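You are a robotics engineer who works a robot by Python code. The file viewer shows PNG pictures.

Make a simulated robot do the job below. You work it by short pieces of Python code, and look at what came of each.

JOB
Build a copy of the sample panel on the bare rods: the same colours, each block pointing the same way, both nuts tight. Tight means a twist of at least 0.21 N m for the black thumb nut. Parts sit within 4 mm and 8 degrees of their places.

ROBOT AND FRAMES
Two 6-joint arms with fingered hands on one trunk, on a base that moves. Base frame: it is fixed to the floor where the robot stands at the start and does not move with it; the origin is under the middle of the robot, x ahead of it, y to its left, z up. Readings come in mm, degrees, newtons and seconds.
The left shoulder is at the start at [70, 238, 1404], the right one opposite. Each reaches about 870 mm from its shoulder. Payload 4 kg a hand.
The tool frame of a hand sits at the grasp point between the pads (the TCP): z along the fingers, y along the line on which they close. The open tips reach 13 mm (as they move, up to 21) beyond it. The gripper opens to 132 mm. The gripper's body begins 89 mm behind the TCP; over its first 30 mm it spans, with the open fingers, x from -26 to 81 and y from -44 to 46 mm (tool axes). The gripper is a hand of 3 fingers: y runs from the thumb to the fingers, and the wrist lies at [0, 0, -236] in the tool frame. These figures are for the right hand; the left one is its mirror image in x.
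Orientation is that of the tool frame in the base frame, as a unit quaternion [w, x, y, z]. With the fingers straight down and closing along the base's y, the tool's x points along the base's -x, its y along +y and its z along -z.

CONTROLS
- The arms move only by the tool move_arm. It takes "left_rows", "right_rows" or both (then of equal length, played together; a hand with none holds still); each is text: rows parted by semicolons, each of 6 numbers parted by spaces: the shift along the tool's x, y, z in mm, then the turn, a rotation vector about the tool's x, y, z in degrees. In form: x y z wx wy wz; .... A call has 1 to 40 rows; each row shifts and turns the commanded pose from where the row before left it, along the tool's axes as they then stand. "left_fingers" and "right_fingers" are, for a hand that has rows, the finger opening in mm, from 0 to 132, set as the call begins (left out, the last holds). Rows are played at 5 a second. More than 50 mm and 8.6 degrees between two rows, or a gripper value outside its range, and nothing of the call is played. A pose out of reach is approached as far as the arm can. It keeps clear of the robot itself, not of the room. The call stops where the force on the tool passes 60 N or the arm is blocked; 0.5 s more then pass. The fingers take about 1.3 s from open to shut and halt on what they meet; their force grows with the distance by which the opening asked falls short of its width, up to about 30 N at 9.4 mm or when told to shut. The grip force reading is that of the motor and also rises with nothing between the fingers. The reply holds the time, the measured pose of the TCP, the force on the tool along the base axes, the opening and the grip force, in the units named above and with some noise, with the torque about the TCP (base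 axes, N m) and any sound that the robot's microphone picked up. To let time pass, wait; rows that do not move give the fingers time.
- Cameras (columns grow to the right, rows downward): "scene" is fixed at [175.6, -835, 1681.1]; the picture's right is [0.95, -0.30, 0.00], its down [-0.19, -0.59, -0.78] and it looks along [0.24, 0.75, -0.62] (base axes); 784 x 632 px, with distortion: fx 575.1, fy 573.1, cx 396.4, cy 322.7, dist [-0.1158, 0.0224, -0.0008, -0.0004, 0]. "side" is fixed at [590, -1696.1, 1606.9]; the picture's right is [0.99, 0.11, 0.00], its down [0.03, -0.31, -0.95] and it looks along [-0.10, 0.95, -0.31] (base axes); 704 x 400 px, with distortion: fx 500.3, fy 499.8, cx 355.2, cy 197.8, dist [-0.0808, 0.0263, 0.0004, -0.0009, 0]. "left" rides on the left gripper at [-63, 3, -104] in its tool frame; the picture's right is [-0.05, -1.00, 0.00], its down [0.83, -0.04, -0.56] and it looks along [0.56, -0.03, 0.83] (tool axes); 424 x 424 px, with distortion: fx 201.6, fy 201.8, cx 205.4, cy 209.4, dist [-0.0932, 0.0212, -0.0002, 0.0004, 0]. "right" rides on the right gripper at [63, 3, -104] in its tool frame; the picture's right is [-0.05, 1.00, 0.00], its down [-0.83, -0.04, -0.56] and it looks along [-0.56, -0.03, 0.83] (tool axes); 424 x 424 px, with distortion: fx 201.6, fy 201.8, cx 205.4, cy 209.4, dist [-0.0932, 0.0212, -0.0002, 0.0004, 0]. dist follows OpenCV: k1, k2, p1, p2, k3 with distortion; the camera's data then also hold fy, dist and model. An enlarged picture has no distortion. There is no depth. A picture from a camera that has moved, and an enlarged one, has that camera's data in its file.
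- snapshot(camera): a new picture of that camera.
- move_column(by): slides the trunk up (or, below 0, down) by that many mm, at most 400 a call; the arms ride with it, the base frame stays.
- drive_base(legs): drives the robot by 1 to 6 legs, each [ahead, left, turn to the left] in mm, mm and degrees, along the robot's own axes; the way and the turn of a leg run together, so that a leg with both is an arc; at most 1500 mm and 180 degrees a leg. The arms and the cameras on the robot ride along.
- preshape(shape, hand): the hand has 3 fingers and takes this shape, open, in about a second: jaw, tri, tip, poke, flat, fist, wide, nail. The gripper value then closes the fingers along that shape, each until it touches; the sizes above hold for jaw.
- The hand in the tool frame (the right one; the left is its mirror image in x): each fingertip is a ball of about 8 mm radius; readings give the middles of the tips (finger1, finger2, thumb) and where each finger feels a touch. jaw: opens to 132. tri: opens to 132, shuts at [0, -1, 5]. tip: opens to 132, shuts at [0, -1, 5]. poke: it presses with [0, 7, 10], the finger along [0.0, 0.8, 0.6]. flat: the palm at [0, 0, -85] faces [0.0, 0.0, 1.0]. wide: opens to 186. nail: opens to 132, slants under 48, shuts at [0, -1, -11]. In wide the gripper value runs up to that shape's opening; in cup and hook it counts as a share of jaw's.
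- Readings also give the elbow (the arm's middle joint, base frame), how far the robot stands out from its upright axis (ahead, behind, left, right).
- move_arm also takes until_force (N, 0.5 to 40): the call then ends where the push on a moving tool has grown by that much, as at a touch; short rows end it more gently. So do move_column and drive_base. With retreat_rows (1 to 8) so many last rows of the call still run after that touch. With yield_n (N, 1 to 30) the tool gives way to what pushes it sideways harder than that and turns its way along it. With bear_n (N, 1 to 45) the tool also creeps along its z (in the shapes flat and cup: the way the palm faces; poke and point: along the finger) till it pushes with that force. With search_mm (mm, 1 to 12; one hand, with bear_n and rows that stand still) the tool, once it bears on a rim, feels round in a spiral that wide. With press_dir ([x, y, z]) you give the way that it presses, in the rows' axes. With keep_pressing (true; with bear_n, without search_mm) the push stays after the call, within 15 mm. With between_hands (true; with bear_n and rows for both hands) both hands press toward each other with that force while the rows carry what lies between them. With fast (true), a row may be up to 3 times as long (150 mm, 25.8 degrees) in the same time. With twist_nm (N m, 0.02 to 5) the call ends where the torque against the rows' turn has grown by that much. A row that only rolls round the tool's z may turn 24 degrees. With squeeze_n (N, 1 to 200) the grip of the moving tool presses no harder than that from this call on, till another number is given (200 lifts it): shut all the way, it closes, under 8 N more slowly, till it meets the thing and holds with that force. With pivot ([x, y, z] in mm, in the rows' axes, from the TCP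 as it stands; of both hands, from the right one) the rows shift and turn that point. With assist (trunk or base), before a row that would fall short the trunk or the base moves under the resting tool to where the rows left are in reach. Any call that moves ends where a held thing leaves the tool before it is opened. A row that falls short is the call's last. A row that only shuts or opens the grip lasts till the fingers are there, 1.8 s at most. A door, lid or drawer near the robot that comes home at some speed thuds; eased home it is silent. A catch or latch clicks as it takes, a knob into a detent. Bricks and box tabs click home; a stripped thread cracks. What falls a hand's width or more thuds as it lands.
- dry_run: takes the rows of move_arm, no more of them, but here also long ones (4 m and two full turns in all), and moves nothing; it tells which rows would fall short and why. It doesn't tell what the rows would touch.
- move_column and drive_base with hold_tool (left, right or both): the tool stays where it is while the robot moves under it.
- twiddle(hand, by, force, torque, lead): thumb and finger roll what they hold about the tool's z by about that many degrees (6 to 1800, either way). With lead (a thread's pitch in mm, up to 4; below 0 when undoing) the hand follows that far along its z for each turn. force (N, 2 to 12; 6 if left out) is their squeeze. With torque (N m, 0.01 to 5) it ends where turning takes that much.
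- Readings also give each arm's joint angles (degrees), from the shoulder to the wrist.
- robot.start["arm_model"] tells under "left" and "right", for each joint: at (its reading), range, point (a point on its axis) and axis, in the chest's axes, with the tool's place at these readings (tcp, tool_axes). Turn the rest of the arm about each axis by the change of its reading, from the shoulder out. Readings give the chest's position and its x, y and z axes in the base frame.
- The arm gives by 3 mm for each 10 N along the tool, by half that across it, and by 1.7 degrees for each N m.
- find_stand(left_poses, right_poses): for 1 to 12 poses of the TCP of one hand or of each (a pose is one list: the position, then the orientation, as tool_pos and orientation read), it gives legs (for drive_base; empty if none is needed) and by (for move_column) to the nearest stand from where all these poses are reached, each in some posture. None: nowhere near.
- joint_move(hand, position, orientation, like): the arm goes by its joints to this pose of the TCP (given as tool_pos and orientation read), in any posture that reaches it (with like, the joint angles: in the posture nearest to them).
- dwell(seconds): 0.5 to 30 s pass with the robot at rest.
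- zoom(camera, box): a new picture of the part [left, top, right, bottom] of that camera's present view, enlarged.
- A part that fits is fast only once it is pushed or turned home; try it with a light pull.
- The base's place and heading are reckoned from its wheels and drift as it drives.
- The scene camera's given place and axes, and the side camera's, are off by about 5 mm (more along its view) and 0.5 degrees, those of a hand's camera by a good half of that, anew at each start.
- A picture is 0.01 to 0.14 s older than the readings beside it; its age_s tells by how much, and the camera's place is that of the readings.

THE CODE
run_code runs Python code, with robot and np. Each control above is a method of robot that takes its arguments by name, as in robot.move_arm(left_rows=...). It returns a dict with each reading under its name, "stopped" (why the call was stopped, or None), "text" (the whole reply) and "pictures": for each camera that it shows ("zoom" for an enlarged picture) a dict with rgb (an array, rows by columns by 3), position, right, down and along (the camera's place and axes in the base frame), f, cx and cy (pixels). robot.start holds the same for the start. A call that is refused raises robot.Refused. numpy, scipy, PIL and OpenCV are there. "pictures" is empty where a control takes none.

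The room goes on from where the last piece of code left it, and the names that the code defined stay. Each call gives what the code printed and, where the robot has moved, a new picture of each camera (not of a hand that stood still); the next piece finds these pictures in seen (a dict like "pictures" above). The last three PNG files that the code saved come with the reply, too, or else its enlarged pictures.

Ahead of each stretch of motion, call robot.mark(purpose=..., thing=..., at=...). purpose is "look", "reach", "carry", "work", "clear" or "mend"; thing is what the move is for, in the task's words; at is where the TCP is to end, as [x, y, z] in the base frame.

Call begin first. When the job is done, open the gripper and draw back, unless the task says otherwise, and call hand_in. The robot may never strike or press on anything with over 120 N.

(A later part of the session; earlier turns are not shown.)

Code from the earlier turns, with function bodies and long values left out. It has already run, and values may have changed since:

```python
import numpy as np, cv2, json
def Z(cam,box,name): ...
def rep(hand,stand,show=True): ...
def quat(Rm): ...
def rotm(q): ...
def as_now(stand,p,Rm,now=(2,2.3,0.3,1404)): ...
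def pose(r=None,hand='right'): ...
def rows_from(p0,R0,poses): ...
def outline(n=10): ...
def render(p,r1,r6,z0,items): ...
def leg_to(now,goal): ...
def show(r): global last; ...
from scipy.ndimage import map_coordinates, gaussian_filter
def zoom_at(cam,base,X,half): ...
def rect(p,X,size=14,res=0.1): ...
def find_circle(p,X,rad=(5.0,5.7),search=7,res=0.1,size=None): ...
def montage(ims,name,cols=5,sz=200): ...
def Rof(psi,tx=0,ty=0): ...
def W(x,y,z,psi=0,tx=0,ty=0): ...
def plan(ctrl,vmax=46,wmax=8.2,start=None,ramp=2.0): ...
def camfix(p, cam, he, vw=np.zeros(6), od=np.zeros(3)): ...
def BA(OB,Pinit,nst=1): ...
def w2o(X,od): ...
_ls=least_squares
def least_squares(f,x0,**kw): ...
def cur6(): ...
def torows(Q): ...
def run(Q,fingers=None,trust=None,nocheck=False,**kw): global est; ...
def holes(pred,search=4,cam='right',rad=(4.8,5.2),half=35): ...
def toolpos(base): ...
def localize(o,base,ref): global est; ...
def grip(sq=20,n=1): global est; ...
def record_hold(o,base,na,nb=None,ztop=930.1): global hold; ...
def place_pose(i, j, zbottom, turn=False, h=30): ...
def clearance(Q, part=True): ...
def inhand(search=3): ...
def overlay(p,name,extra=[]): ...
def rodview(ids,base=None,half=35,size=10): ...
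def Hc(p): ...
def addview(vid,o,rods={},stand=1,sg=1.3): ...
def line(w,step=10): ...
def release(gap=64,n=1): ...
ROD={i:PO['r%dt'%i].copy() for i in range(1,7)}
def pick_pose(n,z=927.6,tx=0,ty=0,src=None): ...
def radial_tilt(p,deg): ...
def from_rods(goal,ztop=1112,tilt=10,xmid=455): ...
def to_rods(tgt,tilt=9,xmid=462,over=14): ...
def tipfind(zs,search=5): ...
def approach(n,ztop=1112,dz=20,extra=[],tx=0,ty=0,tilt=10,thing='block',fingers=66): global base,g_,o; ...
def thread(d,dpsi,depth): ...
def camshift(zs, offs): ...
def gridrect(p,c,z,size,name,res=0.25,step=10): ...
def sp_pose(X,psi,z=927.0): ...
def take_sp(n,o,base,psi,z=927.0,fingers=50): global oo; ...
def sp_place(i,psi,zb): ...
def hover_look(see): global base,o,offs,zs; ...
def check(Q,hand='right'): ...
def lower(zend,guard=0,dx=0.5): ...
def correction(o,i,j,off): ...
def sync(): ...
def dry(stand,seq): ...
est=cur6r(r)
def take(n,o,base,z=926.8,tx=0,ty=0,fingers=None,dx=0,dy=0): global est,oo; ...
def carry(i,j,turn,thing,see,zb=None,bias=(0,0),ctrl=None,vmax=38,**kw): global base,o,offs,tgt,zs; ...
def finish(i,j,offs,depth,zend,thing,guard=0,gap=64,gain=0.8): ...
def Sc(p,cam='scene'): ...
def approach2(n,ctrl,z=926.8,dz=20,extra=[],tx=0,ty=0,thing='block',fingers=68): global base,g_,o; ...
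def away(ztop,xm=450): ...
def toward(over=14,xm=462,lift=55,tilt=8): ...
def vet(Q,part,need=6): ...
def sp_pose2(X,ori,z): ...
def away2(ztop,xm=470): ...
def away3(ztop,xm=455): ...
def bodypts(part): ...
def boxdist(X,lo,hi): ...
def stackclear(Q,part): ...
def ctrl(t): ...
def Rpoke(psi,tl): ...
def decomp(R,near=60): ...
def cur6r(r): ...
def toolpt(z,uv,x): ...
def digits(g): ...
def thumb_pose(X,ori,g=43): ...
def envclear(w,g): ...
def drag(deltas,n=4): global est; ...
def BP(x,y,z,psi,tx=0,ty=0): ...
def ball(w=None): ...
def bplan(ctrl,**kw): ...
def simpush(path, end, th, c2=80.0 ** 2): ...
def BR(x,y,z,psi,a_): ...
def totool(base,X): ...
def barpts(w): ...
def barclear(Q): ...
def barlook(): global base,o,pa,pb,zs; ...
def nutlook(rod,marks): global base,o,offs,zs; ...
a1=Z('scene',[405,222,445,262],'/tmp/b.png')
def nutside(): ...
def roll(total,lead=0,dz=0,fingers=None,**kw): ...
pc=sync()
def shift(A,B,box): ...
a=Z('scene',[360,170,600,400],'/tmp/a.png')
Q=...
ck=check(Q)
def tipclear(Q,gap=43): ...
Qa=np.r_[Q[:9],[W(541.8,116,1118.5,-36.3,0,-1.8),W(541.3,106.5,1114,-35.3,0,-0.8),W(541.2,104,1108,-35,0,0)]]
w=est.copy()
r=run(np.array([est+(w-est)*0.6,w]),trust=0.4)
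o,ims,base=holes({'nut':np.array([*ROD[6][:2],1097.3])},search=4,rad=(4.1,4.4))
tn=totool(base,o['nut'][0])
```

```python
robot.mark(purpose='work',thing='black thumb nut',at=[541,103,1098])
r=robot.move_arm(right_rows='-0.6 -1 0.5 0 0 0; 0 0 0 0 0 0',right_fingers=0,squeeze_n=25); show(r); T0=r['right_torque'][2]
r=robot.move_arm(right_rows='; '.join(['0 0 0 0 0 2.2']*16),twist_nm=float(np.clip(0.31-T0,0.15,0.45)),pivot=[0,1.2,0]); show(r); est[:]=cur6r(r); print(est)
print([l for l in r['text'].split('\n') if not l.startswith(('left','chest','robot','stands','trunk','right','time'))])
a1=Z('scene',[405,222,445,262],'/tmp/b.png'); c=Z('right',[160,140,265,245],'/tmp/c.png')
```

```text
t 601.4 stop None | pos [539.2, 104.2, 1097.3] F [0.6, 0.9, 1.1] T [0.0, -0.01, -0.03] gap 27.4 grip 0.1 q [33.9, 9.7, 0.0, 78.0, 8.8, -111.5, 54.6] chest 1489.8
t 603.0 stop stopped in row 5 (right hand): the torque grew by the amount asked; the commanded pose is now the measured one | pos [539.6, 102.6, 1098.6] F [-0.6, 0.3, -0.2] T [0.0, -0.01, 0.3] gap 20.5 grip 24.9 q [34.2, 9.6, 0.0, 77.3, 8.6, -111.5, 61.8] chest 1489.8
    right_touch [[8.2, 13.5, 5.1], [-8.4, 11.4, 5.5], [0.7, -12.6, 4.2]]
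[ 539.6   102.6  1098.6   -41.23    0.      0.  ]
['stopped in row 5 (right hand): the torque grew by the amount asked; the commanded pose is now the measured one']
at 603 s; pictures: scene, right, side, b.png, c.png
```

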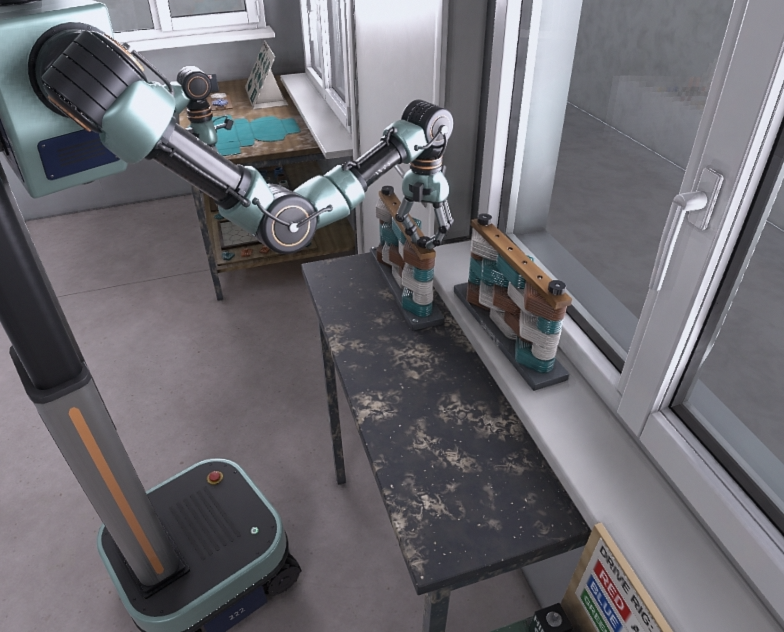

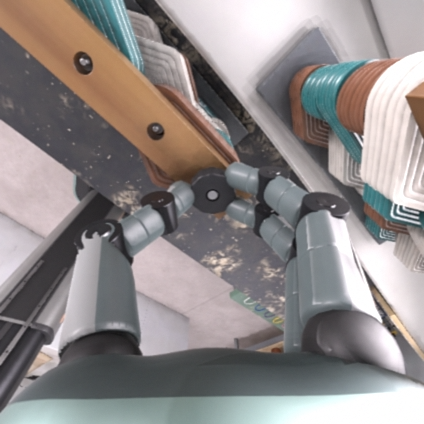

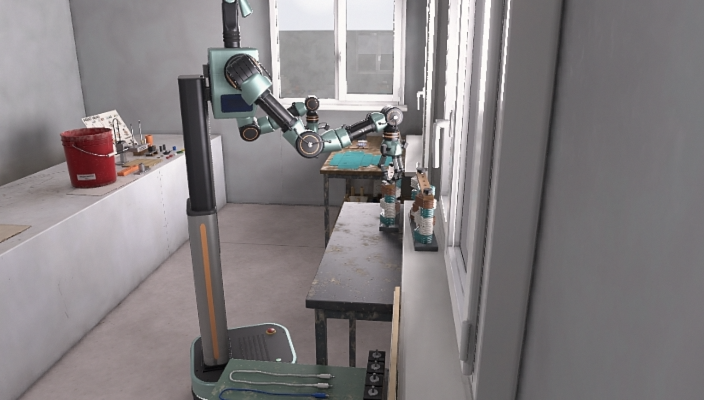

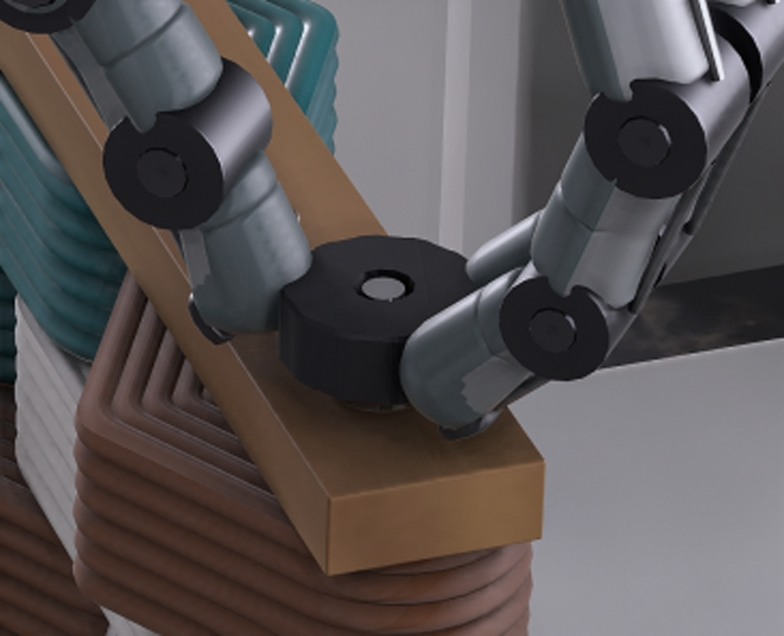

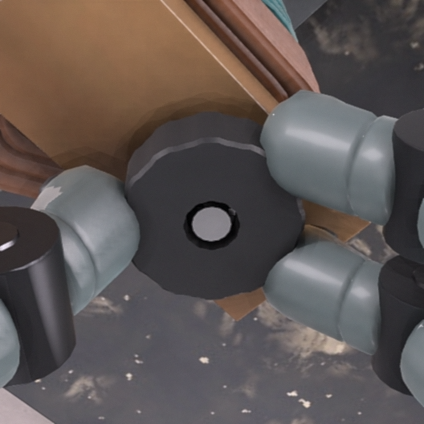

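```python
robot.mark(purpose='clear',thing='black thumb nut',at=[440,-180,1110])
r=release(46); est[:]=0.5*(est+cur6r(r))
w=est.copy(); w[2]=1117; w[0]+=2.5; w[4:]=[0,-3]
Q0=np.array([est+(w-est)*0.4,w])
Q=np.r_[Q0,plan([W(547,60,1120,-41,0,-5),W(535,-60,1120,-41,0,-4),W(440,-180,1110,-41,0,0)],start=w,vmax=42,ramp=2.5)]
ck=check(Q); print(ck,tipclear(Q,46)); assert min(ck)[0]>=1 and min(tipclear(Q,46))>4
k=int(np.argmax(Q[:,1]<20))+1
r=run(Q[:k],trust=1)
r=run(Q[k:],fingers=132)
a=Z('scene',[360,170,600,400],'/tmp/a.png')
b=Z('side',[370,150,450,260],'/tmp/b.png')
c=Z('scene',[360,175,460,335],'/tmp/c.png')
```

```text
t 604.2 stop None | pos [539.5, 102.4, 1098.6] F [0.6, 1.3, -0.2] T [0.01, 0.02, 0.0] gap 45.9 grip 0.1 q [34.3, 9.6, 0.0, 77.3, 8.6, -111.6, 62.4] chest 1489.8
[]
[(3, 6, 0), (3, 6, 0), (3, 6, 0), (3, 6, 0), (3, 6, 0), (3, 6, 0), (6, 6, 0), (10, 6, 0), (17, 6, 0), (27, 6, 0), (42, 6, 0), (41, 1, 4)] [np.float64(10.6), np.float64(14.6), np.float64(10.2), np.float64(12.6), np.float64(37.9), np.float64(77.0), np.float64(117.7), np.float64(158.7), np.float64(199.6), np.float64(234.4), np.float64(257.5), np.float64(269.0)]
t 606.0 stop None | pos [529.6, -7.0, 1115.7] F [-0.7, 0.1, -0.1] T [0.01, 0.01, 0.02] gap 45.9 grip 0.0 q [23.5, 28.2, 0.0, 91.6, 26.7, -111.2, 64.7] chest 1489.8
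    off [ 0.7   1.27 -2.7  -0.63 -0.11 -0.18]
Traceback (most recent call last):
  File "code166", line 9, in <module>
    r=run(Q[k:],fingers=132)
  File "code25", line 12, in run
    assert d.startswith('every row'), d
           ~~~~~~~~~~~~^^^^^^^^^^^^^
AssertionError: right hand would fall short: row 6 (row 6: the arm can't take that pose from this posture; short by 11.0 mm and 0.0 degrees; the last pose is in reach with the trunk moved by -350.0 mm; with assist the robot looks for a place from which the rows are in reach)
right fingertips at the last pose, as now bent (base frame): [[470.0, -190.0, 1103.0], [454.0, -208.0, 1103.0], [415.0, -158.0, 1104.0]]
at 606 s; pictures: scene, right, side
```

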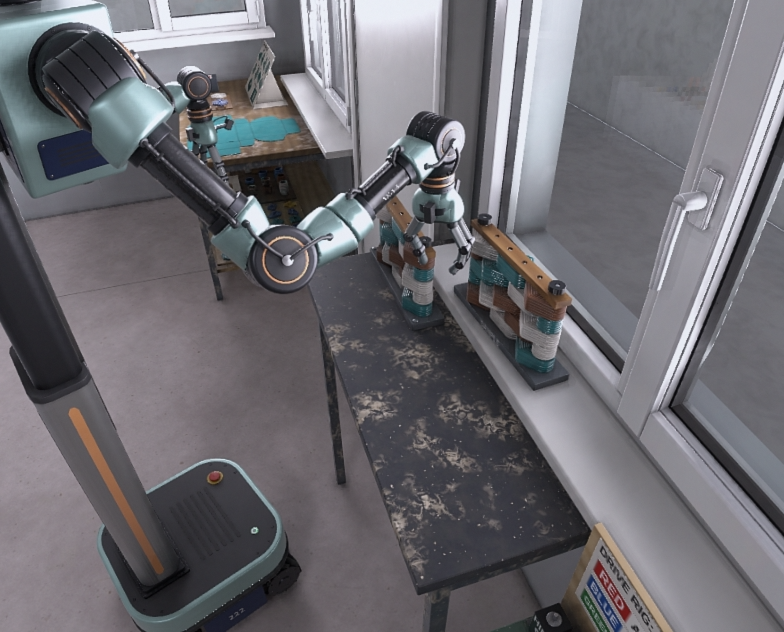

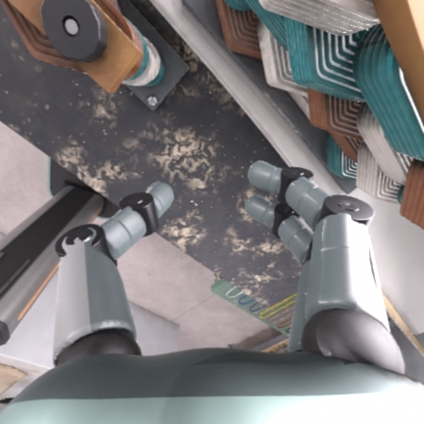

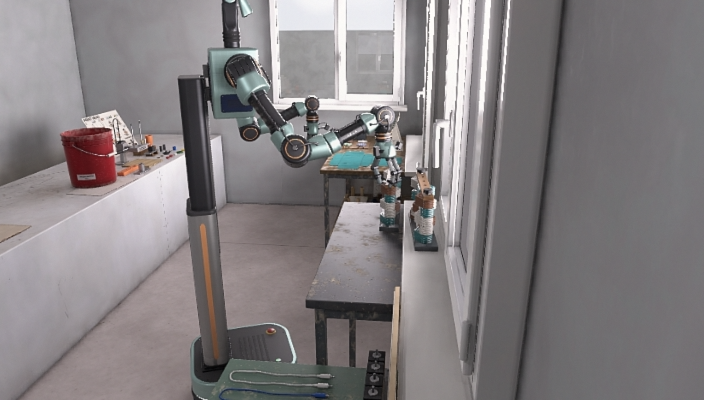

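```python
Q=plan([W(505,-70,1105,-41,0,-2),W(450,-115,1080,-41,0,0)],vmax=36,ramp=1.5); print(check(Q))
robot.mark(purpose='clear',thing='black thumb nut',at=[450,-115,1080])
r=run(Q,fingers=132)
a=Z('scene',[360,170,600,400],'/tmp/a.png')
b=Z('side',[370,150,450,260],'/tmp/b.png')
c=Z('scene',[360,175,460,335],'/tmp/c.png')
```

```text
[(4, 6, 0), (6, 6, 0), (9, 6, 0), (13, 6, 0), (17, 6, 0), (20, 6, 0)]
t 607.6 stop None | pos [449.4, -113.7, 1077.4] F [-0.2, 0.0, 0.3] T [0.02, -0.02, -0.01] gap 130.5 grip 0.1 q [-2.2, 55.1, 0.0, 101.8, 55.3, -94.2, 73.8] chest 1491.3
    off [-0.6   1.3  -2.6  -0.23  0.2  -0.16]
at 608 s; pictures: scene, right, side, a.png, b.png, c.png
```

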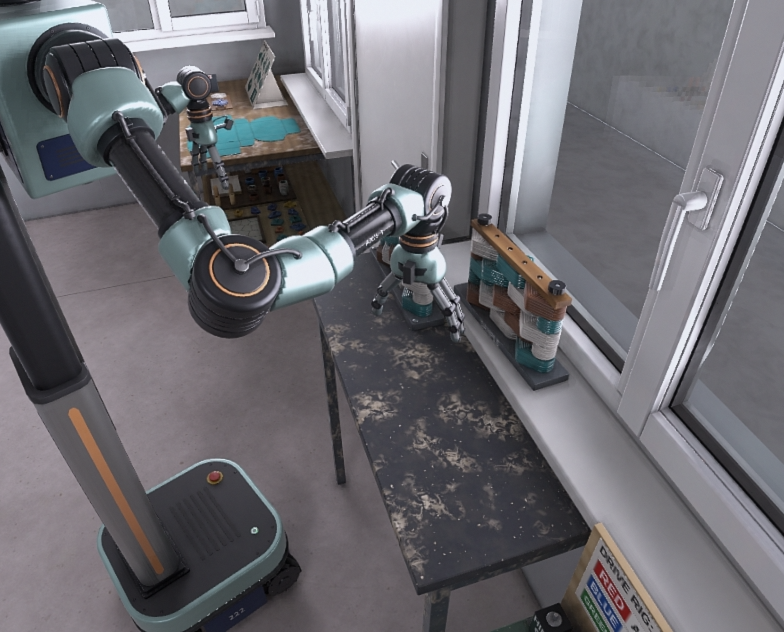

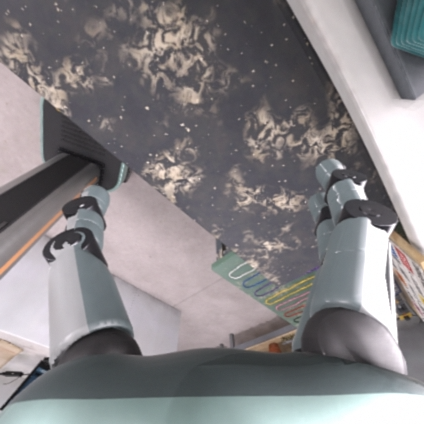

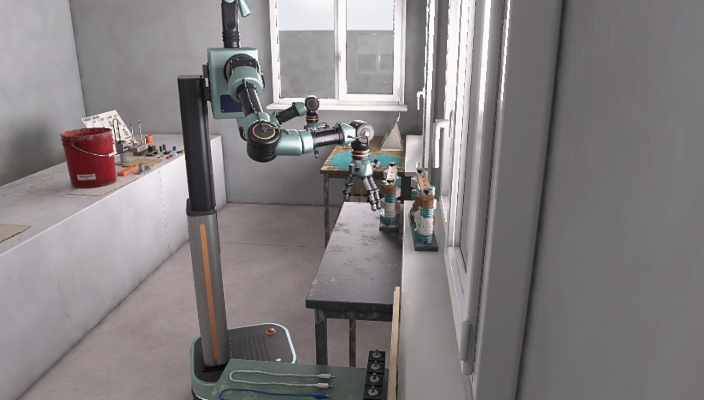

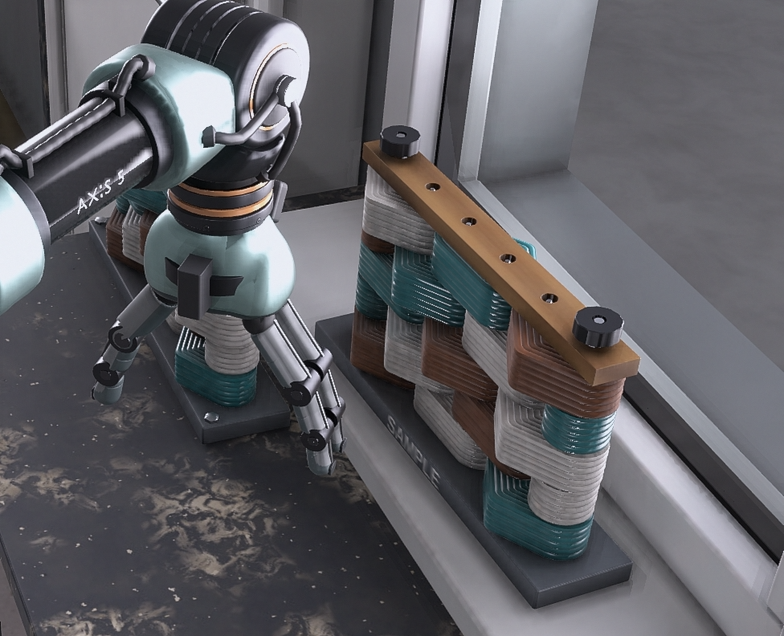

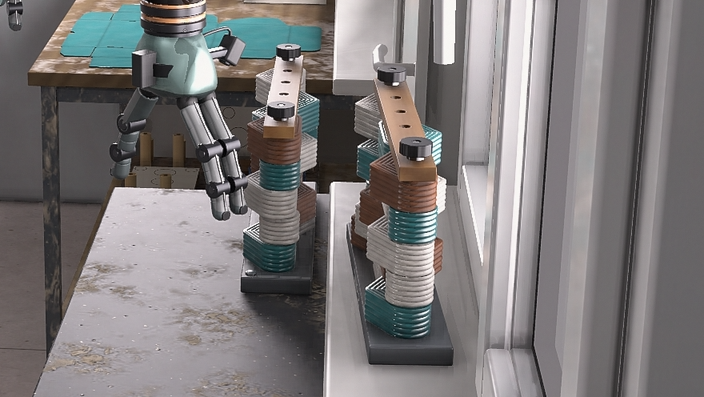

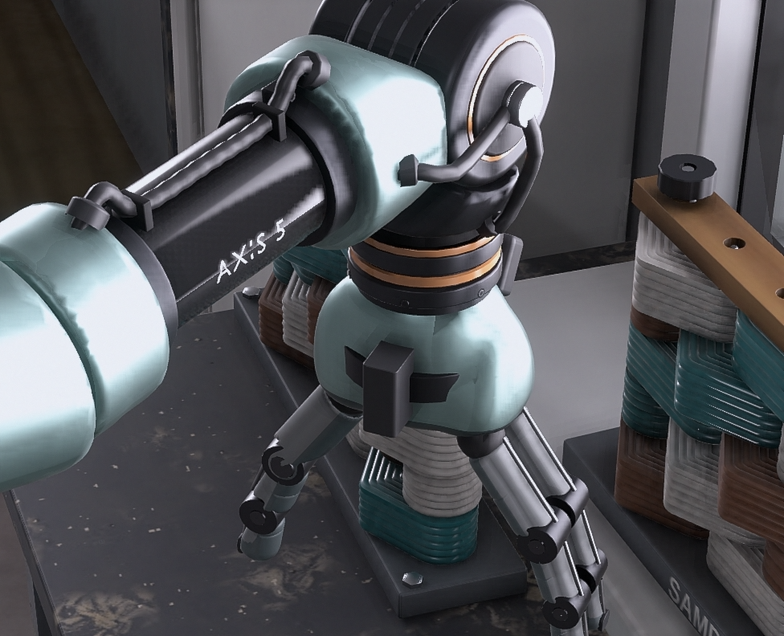

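Request:
hand_in()

```text
Handed in.
```

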